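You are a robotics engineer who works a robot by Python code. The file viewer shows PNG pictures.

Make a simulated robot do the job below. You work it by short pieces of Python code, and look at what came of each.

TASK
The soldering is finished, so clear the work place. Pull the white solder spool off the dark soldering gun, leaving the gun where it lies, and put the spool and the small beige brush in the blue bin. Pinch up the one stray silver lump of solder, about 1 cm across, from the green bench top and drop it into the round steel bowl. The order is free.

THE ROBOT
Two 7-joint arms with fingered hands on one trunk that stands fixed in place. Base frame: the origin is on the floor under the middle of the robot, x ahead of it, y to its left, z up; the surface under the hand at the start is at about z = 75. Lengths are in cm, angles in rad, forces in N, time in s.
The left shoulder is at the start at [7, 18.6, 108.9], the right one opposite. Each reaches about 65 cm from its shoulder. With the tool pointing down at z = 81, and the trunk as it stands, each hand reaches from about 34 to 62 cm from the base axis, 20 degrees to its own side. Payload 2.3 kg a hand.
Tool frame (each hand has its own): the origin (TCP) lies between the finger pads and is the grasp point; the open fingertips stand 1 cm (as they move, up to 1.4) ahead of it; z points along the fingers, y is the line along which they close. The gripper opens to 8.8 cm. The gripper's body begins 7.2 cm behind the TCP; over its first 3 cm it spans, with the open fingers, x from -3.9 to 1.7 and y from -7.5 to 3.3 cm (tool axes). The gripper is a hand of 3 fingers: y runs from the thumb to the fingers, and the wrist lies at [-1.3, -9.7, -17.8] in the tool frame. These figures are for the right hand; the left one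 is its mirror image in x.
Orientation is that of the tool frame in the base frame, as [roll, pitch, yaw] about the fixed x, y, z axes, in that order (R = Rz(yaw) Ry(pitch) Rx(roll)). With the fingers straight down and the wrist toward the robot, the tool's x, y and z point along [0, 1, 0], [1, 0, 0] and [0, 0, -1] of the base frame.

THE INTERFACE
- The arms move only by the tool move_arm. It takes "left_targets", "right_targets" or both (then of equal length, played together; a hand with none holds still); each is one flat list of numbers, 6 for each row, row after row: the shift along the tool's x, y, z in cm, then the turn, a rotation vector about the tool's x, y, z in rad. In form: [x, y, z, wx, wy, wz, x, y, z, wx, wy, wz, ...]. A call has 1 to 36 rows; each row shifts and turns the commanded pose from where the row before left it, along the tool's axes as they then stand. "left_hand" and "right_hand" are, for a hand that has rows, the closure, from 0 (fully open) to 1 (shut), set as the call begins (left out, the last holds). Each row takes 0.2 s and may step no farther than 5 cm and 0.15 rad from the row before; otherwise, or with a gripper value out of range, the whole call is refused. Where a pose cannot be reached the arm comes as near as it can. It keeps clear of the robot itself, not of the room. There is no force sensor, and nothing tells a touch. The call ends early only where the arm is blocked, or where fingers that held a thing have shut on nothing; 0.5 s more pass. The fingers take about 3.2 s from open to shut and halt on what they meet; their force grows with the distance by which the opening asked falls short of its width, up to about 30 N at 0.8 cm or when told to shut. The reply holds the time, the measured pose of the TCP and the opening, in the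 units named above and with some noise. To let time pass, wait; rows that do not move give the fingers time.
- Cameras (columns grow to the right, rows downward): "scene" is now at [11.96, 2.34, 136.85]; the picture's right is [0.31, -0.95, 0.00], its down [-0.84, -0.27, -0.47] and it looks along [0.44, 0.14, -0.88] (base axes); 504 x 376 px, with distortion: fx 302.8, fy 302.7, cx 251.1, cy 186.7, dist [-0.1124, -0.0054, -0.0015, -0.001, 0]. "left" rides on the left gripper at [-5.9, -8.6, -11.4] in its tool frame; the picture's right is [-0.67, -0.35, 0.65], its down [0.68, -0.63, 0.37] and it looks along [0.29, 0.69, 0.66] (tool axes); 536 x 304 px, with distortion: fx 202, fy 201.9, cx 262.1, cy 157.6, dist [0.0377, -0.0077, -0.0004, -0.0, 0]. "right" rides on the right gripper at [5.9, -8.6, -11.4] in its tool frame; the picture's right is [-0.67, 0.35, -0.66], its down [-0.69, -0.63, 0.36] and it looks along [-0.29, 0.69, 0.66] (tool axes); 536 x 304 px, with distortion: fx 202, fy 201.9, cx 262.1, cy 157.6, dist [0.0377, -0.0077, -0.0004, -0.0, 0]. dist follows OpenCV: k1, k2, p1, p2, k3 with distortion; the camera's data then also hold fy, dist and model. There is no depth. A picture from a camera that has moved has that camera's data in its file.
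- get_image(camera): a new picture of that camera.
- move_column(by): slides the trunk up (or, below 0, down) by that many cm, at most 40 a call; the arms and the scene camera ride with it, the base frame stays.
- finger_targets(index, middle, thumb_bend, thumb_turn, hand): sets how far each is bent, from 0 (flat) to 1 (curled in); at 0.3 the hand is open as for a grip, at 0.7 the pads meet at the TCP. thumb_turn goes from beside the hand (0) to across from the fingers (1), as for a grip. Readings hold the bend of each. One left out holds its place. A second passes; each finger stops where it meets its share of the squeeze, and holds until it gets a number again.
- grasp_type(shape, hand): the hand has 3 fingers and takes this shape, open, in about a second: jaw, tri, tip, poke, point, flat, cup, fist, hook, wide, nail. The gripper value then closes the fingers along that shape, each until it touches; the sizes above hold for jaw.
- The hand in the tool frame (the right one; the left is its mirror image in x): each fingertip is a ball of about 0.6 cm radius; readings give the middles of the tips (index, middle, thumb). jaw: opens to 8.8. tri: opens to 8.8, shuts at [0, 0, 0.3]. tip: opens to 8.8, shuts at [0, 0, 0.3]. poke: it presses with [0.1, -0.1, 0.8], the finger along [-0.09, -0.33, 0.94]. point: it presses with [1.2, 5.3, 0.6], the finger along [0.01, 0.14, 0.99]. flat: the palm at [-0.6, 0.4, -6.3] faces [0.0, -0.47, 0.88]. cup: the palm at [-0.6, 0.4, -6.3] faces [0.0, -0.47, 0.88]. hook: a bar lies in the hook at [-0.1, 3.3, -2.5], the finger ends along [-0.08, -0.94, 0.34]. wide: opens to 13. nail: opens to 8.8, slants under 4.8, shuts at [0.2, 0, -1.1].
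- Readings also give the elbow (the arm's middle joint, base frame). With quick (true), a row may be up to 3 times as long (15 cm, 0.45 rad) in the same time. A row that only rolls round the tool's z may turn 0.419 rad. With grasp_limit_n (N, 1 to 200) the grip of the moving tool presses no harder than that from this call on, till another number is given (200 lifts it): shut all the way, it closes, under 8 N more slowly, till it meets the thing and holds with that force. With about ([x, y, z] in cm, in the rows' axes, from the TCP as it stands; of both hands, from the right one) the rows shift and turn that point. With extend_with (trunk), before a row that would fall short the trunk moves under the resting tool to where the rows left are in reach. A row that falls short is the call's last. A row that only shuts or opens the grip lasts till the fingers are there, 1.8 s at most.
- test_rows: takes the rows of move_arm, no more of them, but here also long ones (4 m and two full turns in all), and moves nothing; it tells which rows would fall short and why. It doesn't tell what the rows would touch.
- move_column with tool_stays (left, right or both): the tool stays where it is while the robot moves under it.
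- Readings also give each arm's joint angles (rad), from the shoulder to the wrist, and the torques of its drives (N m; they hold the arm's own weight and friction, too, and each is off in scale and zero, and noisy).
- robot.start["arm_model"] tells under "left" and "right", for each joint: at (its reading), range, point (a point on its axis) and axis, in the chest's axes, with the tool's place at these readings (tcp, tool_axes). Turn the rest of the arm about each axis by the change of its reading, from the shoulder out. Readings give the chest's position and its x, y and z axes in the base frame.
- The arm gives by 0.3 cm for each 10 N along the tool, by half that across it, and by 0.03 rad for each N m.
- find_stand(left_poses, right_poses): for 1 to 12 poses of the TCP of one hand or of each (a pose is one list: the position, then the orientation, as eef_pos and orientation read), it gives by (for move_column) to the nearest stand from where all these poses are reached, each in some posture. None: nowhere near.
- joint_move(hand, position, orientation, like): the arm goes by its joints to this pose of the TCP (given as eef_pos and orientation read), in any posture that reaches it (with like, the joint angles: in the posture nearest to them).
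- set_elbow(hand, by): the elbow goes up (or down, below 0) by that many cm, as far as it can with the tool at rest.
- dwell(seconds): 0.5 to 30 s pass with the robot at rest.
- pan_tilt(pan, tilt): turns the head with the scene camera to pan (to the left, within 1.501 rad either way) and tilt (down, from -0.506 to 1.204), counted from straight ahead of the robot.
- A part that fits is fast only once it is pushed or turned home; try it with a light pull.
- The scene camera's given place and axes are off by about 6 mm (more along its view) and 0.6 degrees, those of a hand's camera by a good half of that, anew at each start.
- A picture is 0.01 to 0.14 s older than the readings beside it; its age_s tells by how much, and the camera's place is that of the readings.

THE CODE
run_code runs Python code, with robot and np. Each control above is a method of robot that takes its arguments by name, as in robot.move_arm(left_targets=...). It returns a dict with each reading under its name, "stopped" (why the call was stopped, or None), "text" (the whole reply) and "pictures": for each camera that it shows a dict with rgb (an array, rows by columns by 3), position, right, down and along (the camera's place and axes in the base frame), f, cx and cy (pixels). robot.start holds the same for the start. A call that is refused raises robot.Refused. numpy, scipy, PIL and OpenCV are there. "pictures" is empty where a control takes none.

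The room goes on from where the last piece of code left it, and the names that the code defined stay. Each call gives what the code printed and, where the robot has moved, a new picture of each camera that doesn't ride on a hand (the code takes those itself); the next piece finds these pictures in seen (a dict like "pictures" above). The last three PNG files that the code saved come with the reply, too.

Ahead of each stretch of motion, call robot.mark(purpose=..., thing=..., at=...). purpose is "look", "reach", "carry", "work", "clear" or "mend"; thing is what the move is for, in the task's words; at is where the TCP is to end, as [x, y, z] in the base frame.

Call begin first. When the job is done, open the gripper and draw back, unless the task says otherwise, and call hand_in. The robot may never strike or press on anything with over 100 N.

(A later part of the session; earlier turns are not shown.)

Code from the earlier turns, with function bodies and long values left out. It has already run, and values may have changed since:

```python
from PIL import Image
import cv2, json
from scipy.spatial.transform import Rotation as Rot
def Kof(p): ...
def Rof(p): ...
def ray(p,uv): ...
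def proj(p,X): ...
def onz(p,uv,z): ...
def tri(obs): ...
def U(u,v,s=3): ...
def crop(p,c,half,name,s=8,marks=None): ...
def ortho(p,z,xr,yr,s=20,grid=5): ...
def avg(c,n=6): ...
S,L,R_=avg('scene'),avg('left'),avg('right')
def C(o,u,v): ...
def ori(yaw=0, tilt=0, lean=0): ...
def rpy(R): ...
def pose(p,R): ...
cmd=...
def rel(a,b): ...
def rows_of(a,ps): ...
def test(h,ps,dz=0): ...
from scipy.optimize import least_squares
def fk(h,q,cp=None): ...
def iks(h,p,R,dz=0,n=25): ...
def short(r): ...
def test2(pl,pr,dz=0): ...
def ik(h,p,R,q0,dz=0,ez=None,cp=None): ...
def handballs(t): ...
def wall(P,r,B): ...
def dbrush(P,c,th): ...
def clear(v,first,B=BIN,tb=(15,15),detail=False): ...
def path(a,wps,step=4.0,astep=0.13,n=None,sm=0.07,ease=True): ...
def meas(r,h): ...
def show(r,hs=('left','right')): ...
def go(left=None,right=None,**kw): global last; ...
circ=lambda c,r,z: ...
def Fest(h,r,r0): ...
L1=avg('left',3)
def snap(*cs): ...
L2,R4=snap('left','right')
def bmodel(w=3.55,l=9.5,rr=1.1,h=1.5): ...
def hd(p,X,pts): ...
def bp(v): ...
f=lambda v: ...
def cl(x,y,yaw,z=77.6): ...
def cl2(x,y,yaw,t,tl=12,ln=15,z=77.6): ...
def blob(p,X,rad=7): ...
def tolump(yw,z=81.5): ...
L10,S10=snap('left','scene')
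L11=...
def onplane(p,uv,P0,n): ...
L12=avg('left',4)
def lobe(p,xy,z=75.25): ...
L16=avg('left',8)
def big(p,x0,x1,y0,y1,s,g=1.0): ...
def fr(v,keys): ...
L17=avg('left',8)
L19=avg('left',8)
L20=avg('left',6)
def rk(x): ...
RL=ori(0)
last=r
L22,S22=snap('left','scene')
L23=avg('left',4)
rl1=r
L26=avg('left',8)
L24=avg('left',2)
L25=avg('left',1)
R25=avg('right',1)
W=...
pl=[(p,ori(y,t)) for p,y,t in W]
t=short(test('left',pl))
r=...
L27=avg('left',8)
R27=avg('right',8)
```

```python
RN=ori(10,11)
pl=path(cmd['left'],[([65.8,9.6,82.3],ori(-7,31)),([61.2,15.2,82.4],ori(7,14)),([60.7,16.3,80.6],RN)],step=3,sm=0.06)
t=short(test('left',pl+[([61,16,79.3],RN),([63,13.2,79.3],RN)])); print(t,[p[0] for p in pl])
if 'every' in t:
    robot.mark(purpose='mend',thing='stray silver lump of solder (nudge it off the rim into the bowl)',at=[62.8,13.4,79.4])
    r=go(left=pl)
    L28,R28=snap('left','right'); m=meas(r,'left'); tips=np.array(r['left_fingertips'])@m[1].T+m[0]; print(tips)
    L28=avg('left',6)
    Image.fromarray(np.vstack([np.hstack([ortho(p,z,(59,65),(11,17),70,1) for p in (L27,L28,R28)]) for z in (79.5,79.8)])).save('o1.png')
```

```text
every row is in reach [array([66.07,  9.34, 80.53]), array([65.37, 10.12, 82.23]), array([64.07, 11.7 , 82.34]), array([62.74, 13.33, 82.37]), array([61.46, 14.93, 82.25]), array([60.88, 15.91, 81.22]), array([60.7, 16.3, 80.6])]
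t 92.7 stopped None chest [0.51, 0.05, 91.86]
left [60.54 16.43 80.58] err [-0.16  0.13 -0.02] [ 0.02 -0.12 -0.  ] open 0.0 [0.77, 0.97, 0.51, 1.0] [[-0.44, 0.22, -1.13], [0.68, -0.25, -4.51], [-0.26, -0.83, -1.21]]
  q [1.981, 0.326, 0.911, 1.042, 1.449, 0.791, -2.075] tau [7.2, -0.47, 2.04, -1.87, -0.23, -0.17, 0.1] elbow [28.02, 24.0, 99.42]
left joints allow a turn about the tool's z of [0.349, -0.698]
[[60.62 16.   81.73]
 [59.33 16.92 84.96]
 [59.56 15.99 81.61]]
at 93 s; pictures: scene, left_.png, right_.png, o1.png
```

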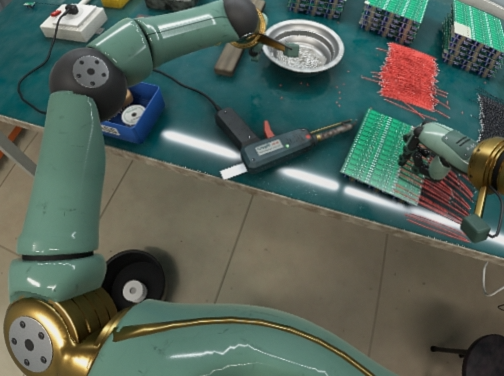

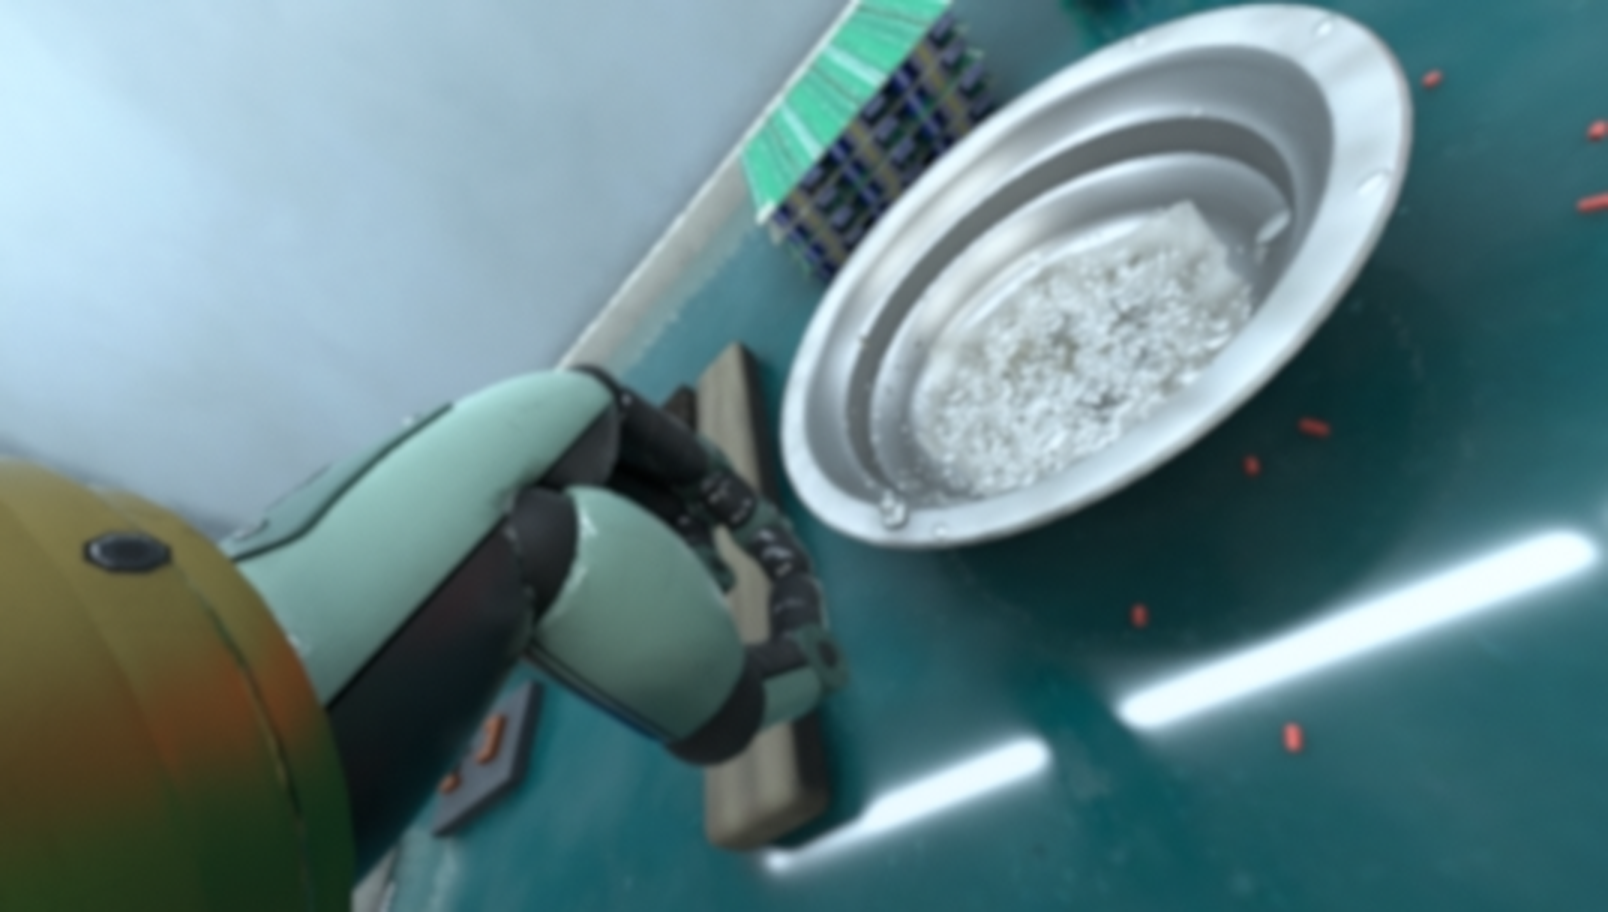

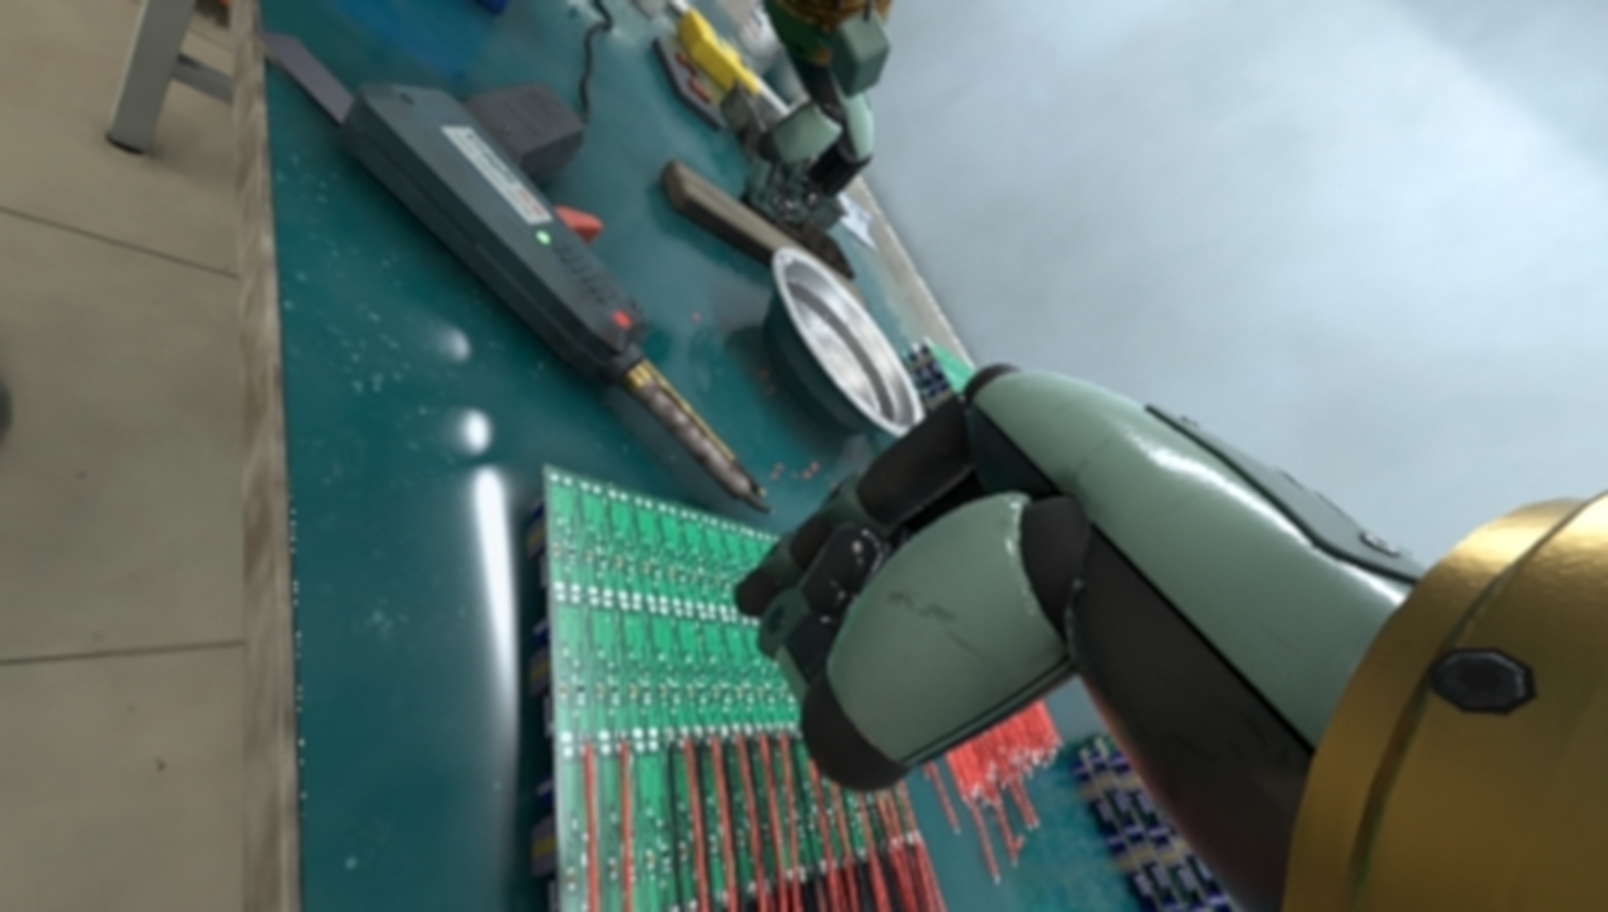

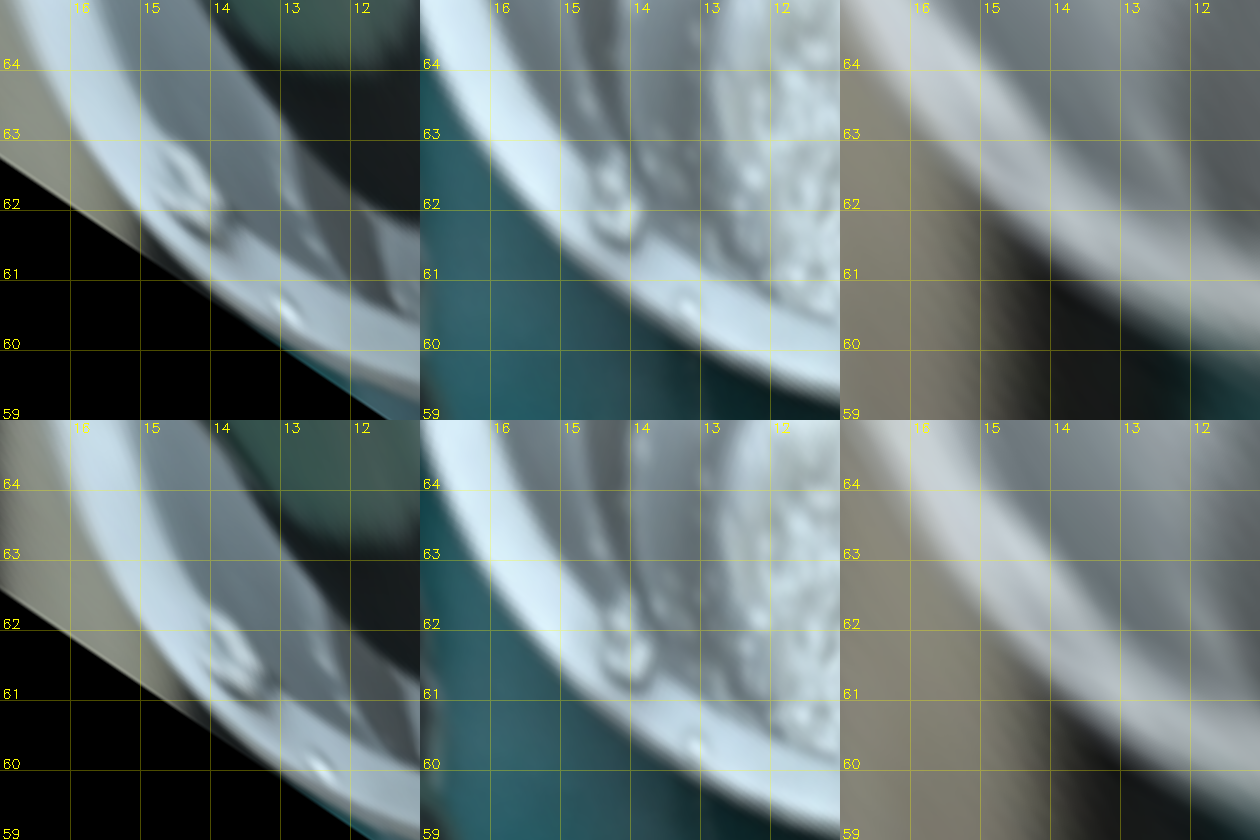

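```python
from scipy import ndimage as ndi
def reds(p):
    a=p['rgb'].astype(float); w=a[...,0]-a[...,1]; w=w-ndi.median_filter(w,21); lab,n=ndi.label((w>22)&(a[...,0]>a[...,1]-5))
    out=[]
    for i in range(1,n+1):
        mk=lab==i
        if 3<=mk.sum()<=150: c=ndi.center_of_mass(w*mk); out.append((c[1],c[0]))
    return np.array(out).reshape(-1,2)
views=[L,L1,L2,L10,L11,L12,L16,L19,L20,L22,L23,L26,L27,L28]
seeds=[onz(L10,u,75.05) for u in reds(L10)]+[onz(L16,u,75.05) for u in reds(L16)]
X0=[]
for x in seeds:
    if 52<x[0]<72 and -4<x[1]<13 and all(np.linalg.norm(x-y)>.8 for y in X0): X0.append(x)
ob=[]
for i,p in enumerate(views):
    us=reds(p)
    for u in us:
        x=onz(p,u,75.05); d=[np.linalg.norm(x-y) for y in X0]; j=int(np.argmin(d))
        if d[j]<.7 and 4<u[0]<531 and 4<u[1]<299: ob.append((i,j,u))
ns=len(X0)
X0+=[np.array([62.1,14.25,79.5]),np.array([60.6,13.1,79.45])]
ob+=[(12,ns,lobe(L27,(62.2,14.3),79.5)),(13,ns,lobe(L28,(62.15,14.25),79.5)),(12,ns+1,lobe(L27,(60.53,12.9),79.5)),(13,ns+1,lobe(L28,(60.6,13.17),79.5)),(7,ns+1,U(995,493)),(8,ns+1,U(1044,463))]
X0=np.array(X0); nv=len(views); print(ns,len(ob))
Rv=[Rof(p) for p in views]
def ba(v):
    dt,dr=v[:3],v[3:6]; pv=v[6:6+6*nv].reshape(nv,6); X=X0+v[6+6*nv:].reshape(-1,3); out=[]
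    for i,p in enumerate(views):
        o=[(j,u) for k,j,u in ob if k==i]
        if not o: continue
        R=Rv[i]@Rot.from_rotvec(dr+pv[i,3:]).as_matrix(); c=p['position']+Rv[i]@dt+pv[i,:3]
        q=cv2.projectPoints((X[[j for j,u in o]]-c)@R,np.zeros(3),np.zeros(3),Kof(p),np.array(p['dist'],float))[0][:,0]
        out+=list(((q-np.array([u for j,u in o]))/0.5).ravel())
    return np.r_[out,dt/.35,dr/.006,(pv[:,:3]/.09).ravel(),(pv[:,3:]/.003).ravel(),(X[:ns,2]-X[:ns,2].mean())/.03]
s=least_squares(ba,np.zeros(6+6*nv+3*len(X0)),loss='soft_l1',f_scale=2); v=s.x
cov=np.sqrt(np.diag(np.linalg.inv(s.jac.T@s.jac)))
print('dt',v[:3],cov[:3],'dr',np.degrees(v[3:6])); XB=X0+v[6+6*nv:].reshape(-1,3); print(XB[:ns,2].mean(),XB[ns:],cov[-6:]); print(v[6:6+6*nv].reshape(nv,6)[-4:,:3], np.sqrt(np.mean(s.fun[:2*len(ob)]**2)))
```

```text
11 63
dt [-0.12 -0.18 -0.06] [0.21 0.16 0.12] dr [-0.1   0.12  0.07]
75.16318808334711 [[61.94 14.02 79.85]
 [60.7  13.04 79.61]] [0.17 0.21 0.24 0.14 0.19 0.23]
[[-0.01  0.01 -0.02]
 [-0.03  0.02  0.02]
 [-0.04 -0.02  0.05]
 [ 0.03 -0.06 -0.04]] 0.26732394845734425
at 93 s; pictures: none, as the robot has not moved
```

```python
a0=np.array([61.45,16.2,79.35]); a1=np.array([62.95,13.95,79.35])
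pl=[([61.05,16.35,79.9],RN),([61.3,16.35,79.45],RN)]+[(a0+(a1-a0)*s,RN) for s in np.linspace(0,1,7)]
r=go(left=pl)
L29,S29=snap('left','scene'); L29=avg('left',6)
Image.fromarray(np.hstack([ortho(p,75.8,(60,74),(2,16),50,7) for p in (L28,L29)])).save('o1.png')
```

```text
t 95.0 stopped None chest [0.52, 0.02, 91.86]
left [62.76 13.91 79.38] err [-0.19 -0.04  0.03] [ 0.02 -0.12 -0.  ] open 0.0 [0.77, 0.98, 0.52, 1.0] [[-0.44, 0.22, -1.13], [0.78, -0.15, -4.6], [-0.17, -0.74, -1.22]]
  q [1.84, 0.157, 0.97, 0.714, 1.534, 0.794, -2.231] tau [7.94, 0.08, 1.7, -1.96, -0.16, -0.33, 0.02] elbow [29.32, 20.26, 96.76]
left joints allow a turn about the tool's z of [0.349, -0.175]
at 95 s; pictures: scene, left_.png, scene_.png, o1.png
```

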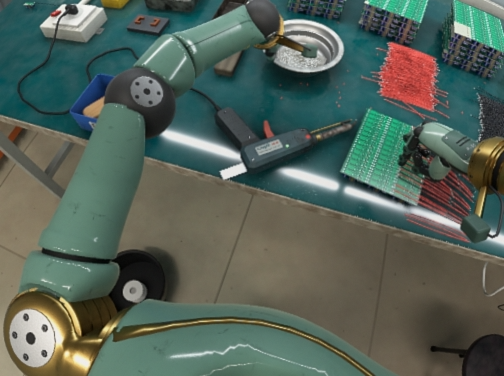

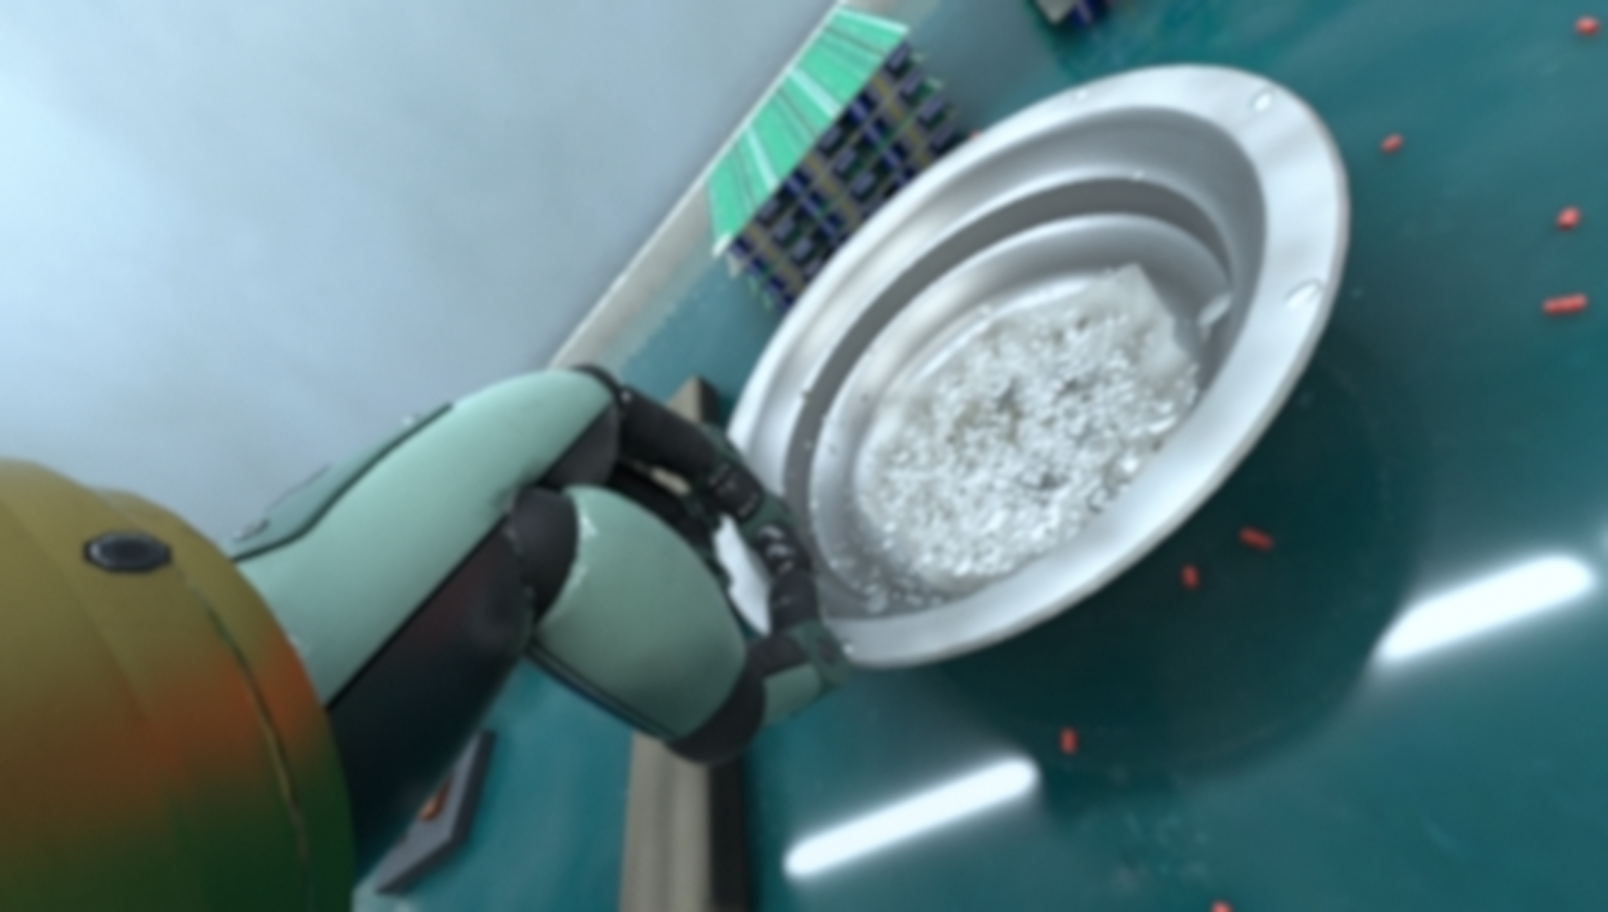

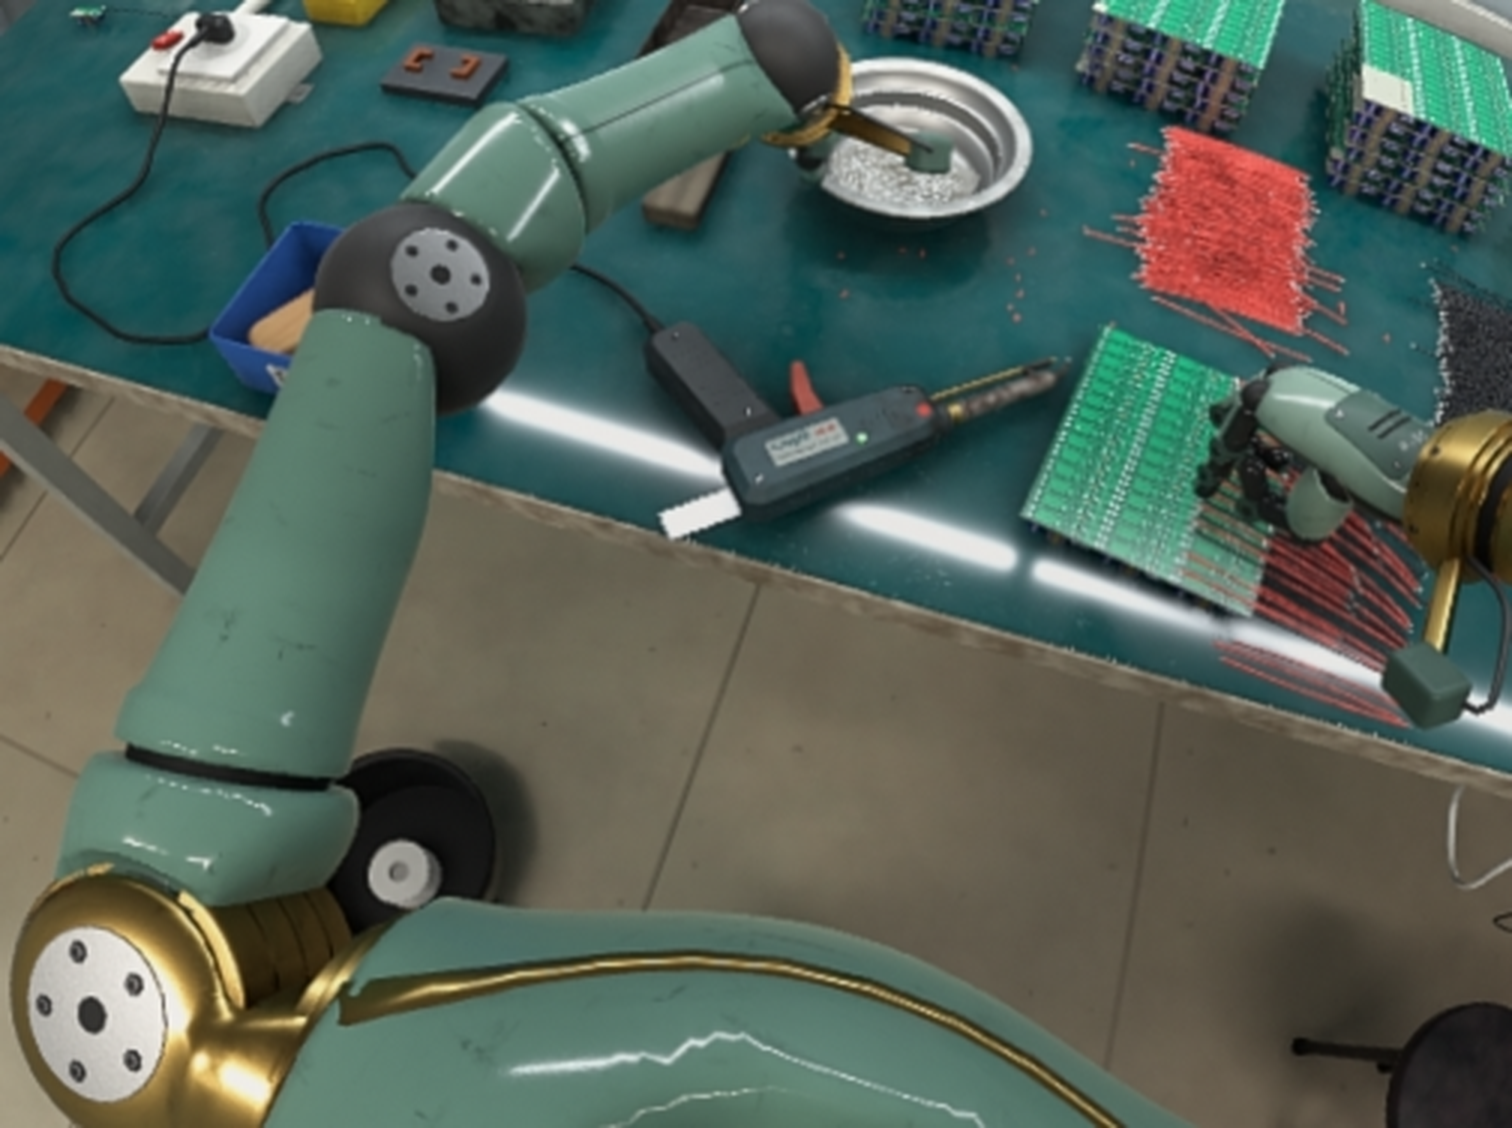

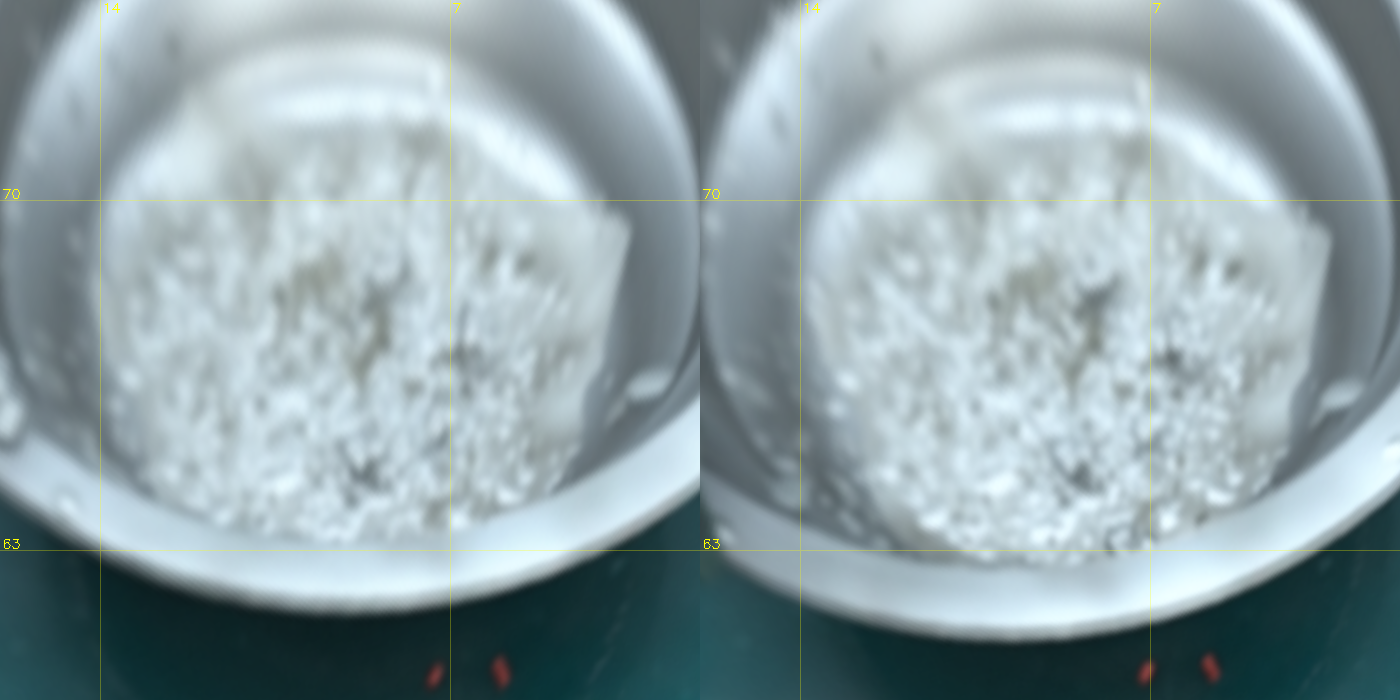

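```python
R29=avg('right',8); L29=avg('left',10); S29=avg('scene',8)
Image.fromarray(big(L29,230,370,130,240,9,.8)).save('l.png')
Image.fromarray(np.hstack([big(p,245,290,68,118,14,.8) for p in (R25,R28,R29)])).save('r.png')
Image.fromarray(np.hstack([big(p,255,330,30,80,11,1.3) for p in (S22,S29)])).save('s.png')
```

```text
at 95 s; pictures: l.png, r.png, s.png
```

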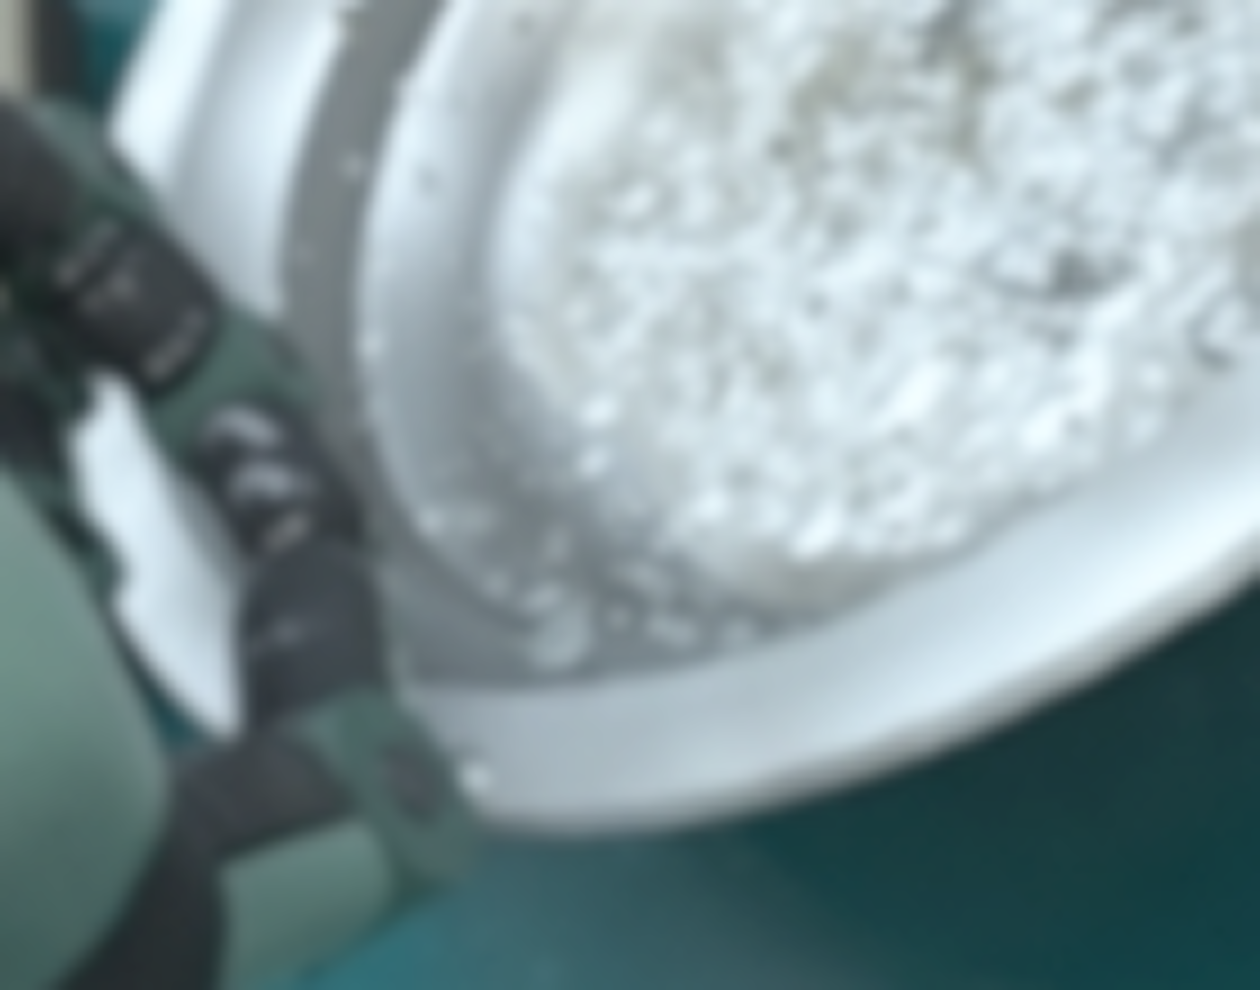

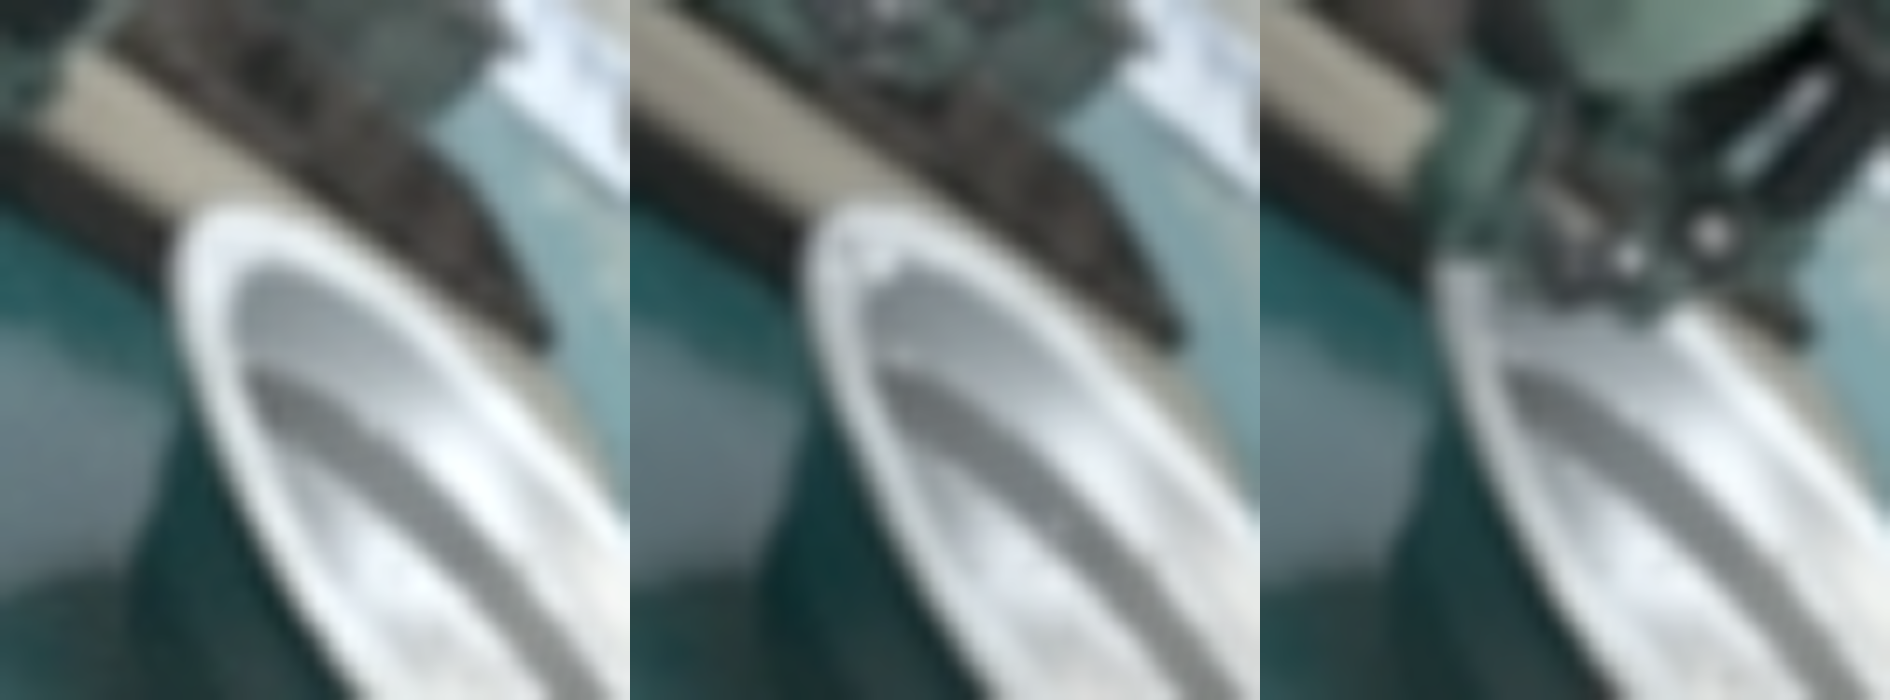

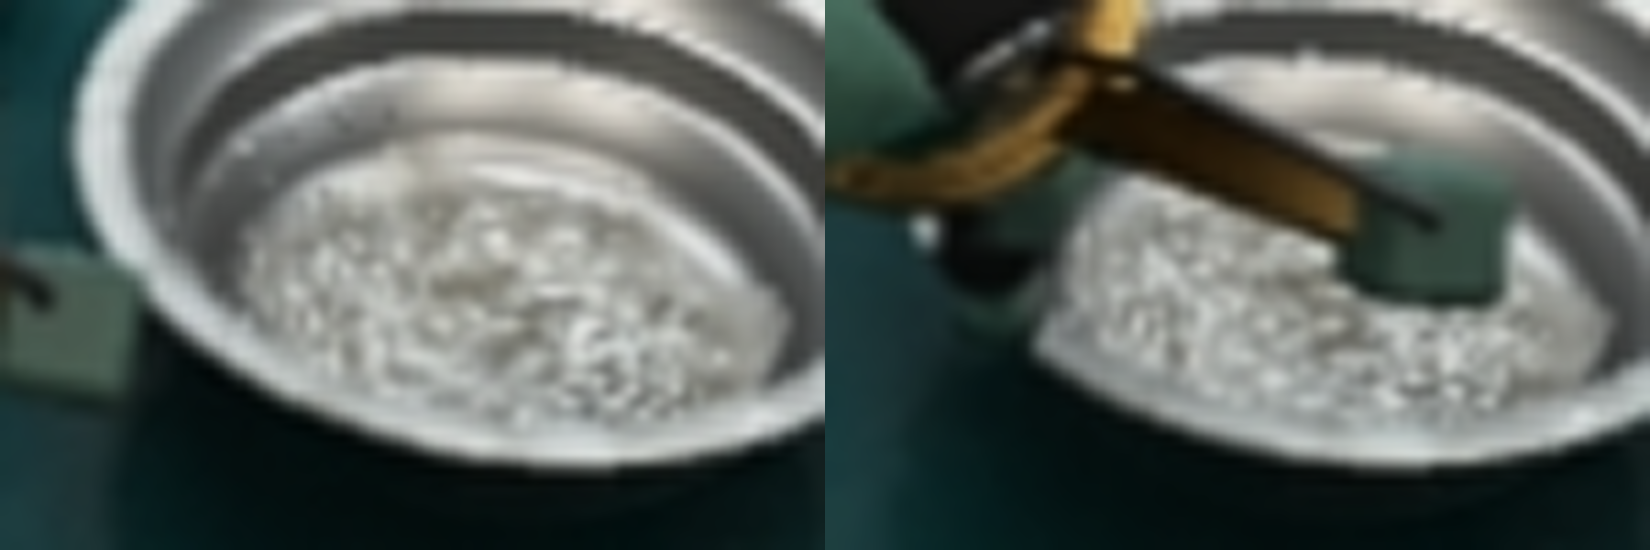

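```python
RD=ori(0,27)
pl=path(cmd['left'],[([63.2,13.8,80.9],ori(8,14)),([67.3,13.6,81.6],RD)],step=2.5)
t=short(test('left',pl+[([67.3,14.6,79.1],RD),([67.0,20.8,79.1],RD),([66,19,83],RD)])); print(t)
if 'every' in t:
    robot.mark(purpose='mend',thing='steel bowl (slide it back to its place)',at=[67.0,20.6,79.1])
    r=go(left=pl)
    L30,=snap('left'); R30=avg('right',8); L30=avg('left',8)
    Image.fromarray(np.hstack([big(p,225,295,60,130,9,.7) for p in (R25,R28,R30)])).save('r.png')
    Image.fromarray(np.hstack([ortho(p,79.5,(58,66),(9,18),70,1) for p in (L28,L30)])).save('o1.png')
```

```text
every row is in reach
t 96.9 stopped None chest [0.53, 0.02, 91.86]
left [67.41 13.69 81.59] err [ 0.11  0.09 -0.01] [-0.08 -0.2  -0.11] open 0.0 [0.76, 0.97, 0.52, 1.0] [[-0.44, 0.22, -1.13], [0.72, -0.22, -4.54], [-0.17, -0.74, -1.22]]
  q [1.772, 0.154, 0.946, 0.604, 1.391, 0.438, -2.25] tau [8.01, -0.28, 1.47, -1.69, -0.15, -0.35, 0.1] elbow [29.64, 20.4, 95.19]
left joints allow a turn about the tool's z of [0.0, -0.349]
at 97 s; pictures: scene, left_.png, r.png, o1.png
```

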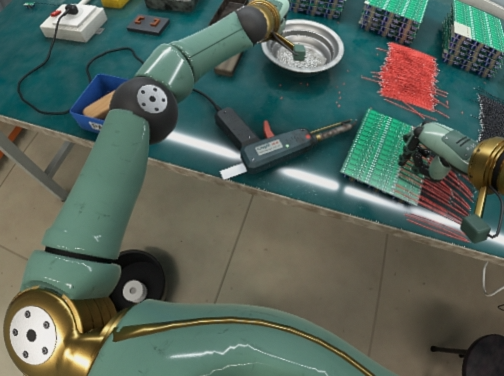

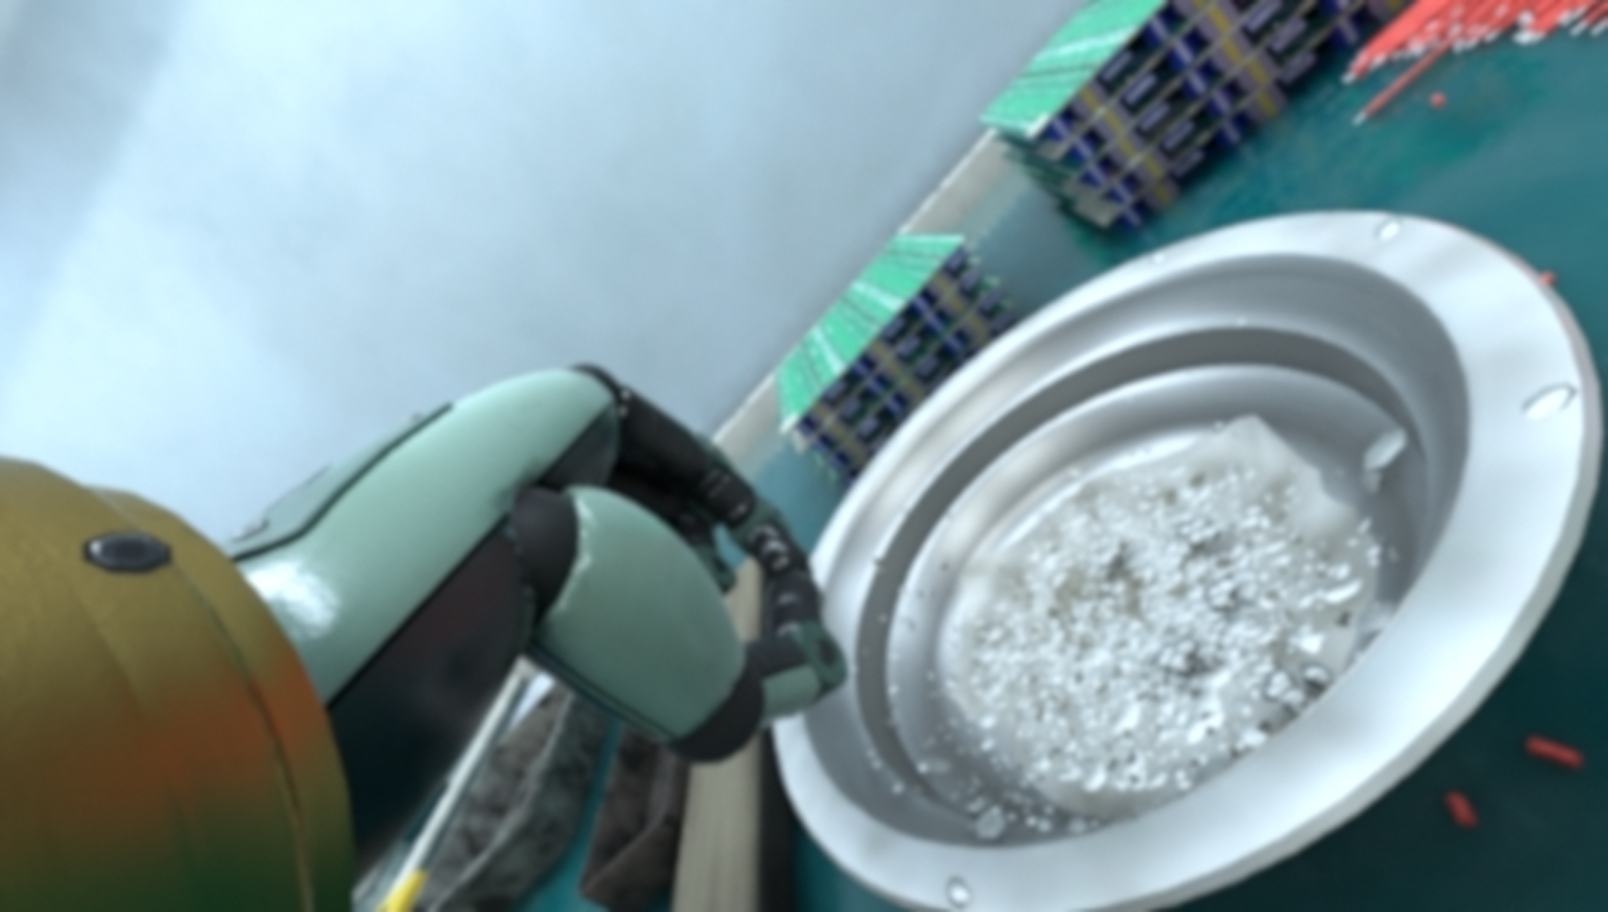

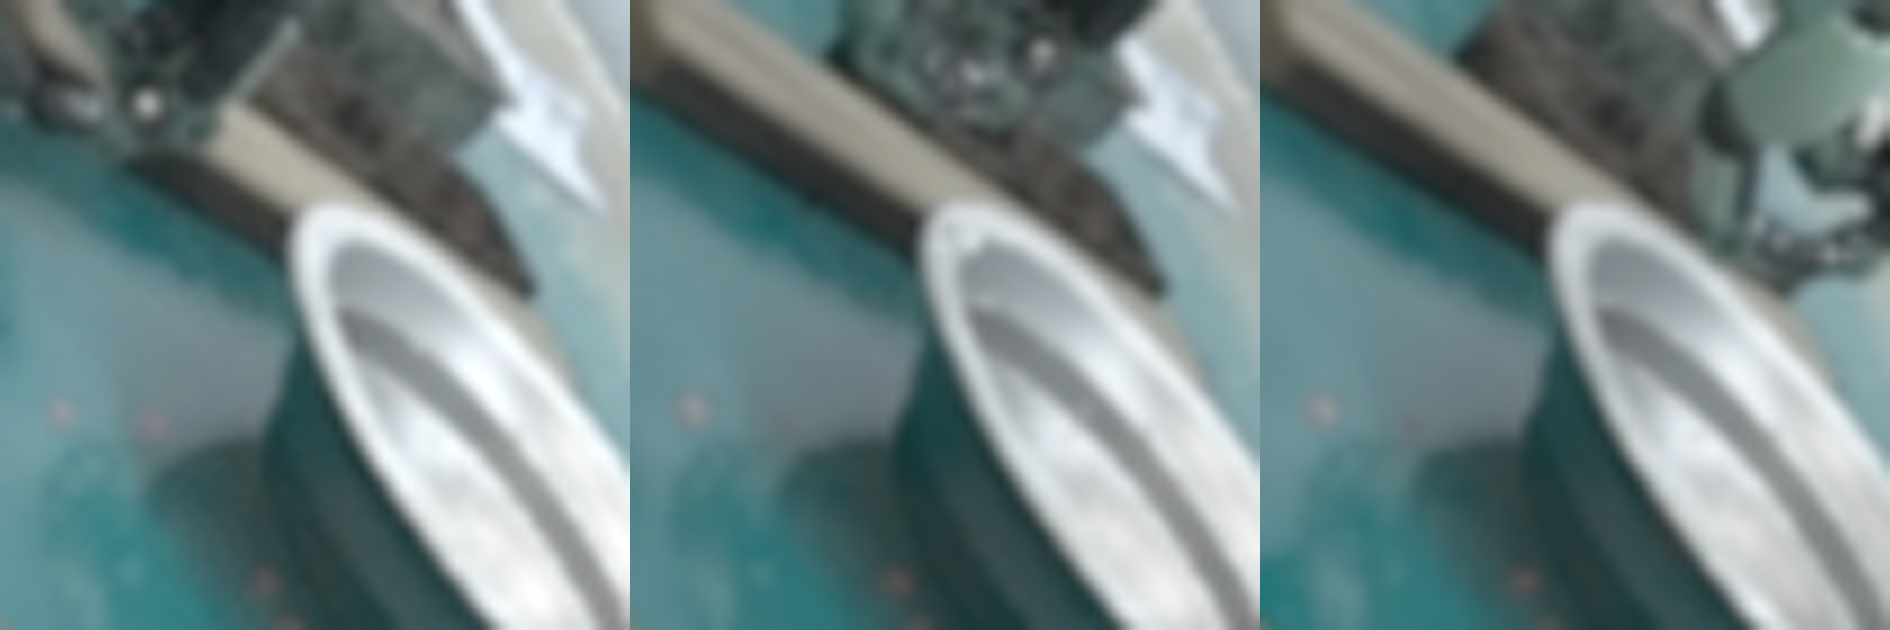

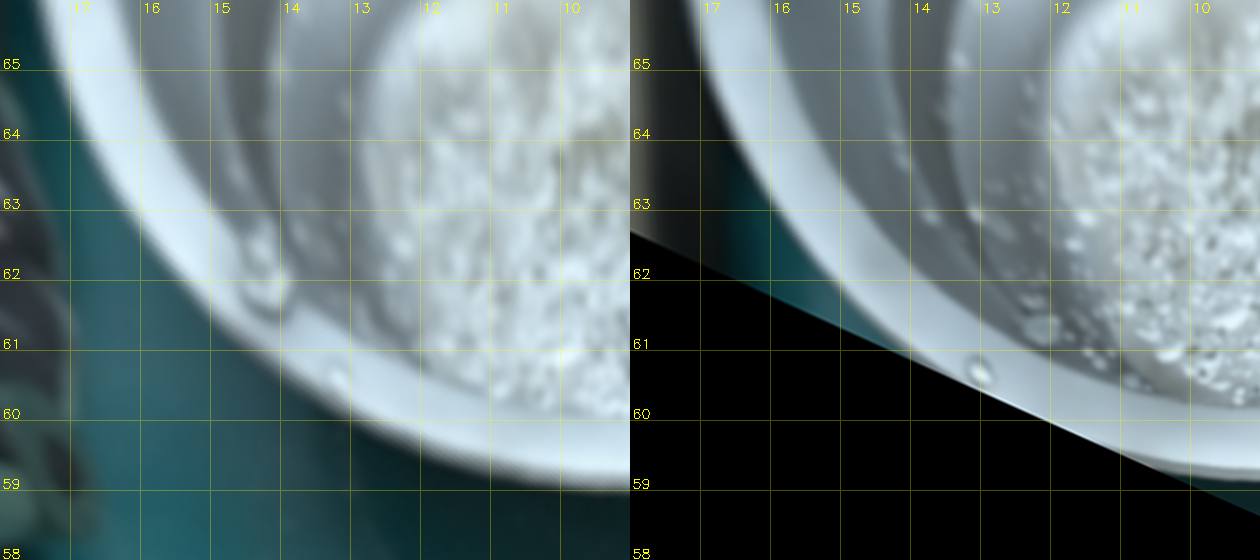

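```python
Image.fromarray(big(L30,395,465,195,255,14,1.2)).save('l.png')
Image.fromarray(np.hstack([ortho(L17,75.7,(60.65,66.65),(9.35,15.35),80,10),ortho(L28,75.7,(61,67),(4.5,10.5),80,10)[:480,:480],ortho(L29,75.7,(61,67),(4.5,10.5),80,10)[:480,:480],ortho(L30,75.7,(61,67),(4.5,10.5),80,10)[:480,:480]][i][:480,:480] for i in range(4)) if False else np.hstack([a[:480,:480] for a in (ortho(L17,75.7,(60.65,66.65),(9.35,15.35),80,10),ortho(L28,75.7,(61,67),(4.5,10.5),80,10),ortho(L29,75.7,(61,67),(4.5,10.5),80,10),ortho(L30,75.7,(61,67),(4.5,10.5),80,10))])).save('o1.png')
```

```text
at 97 s; pictures: l.png, o1.png
```

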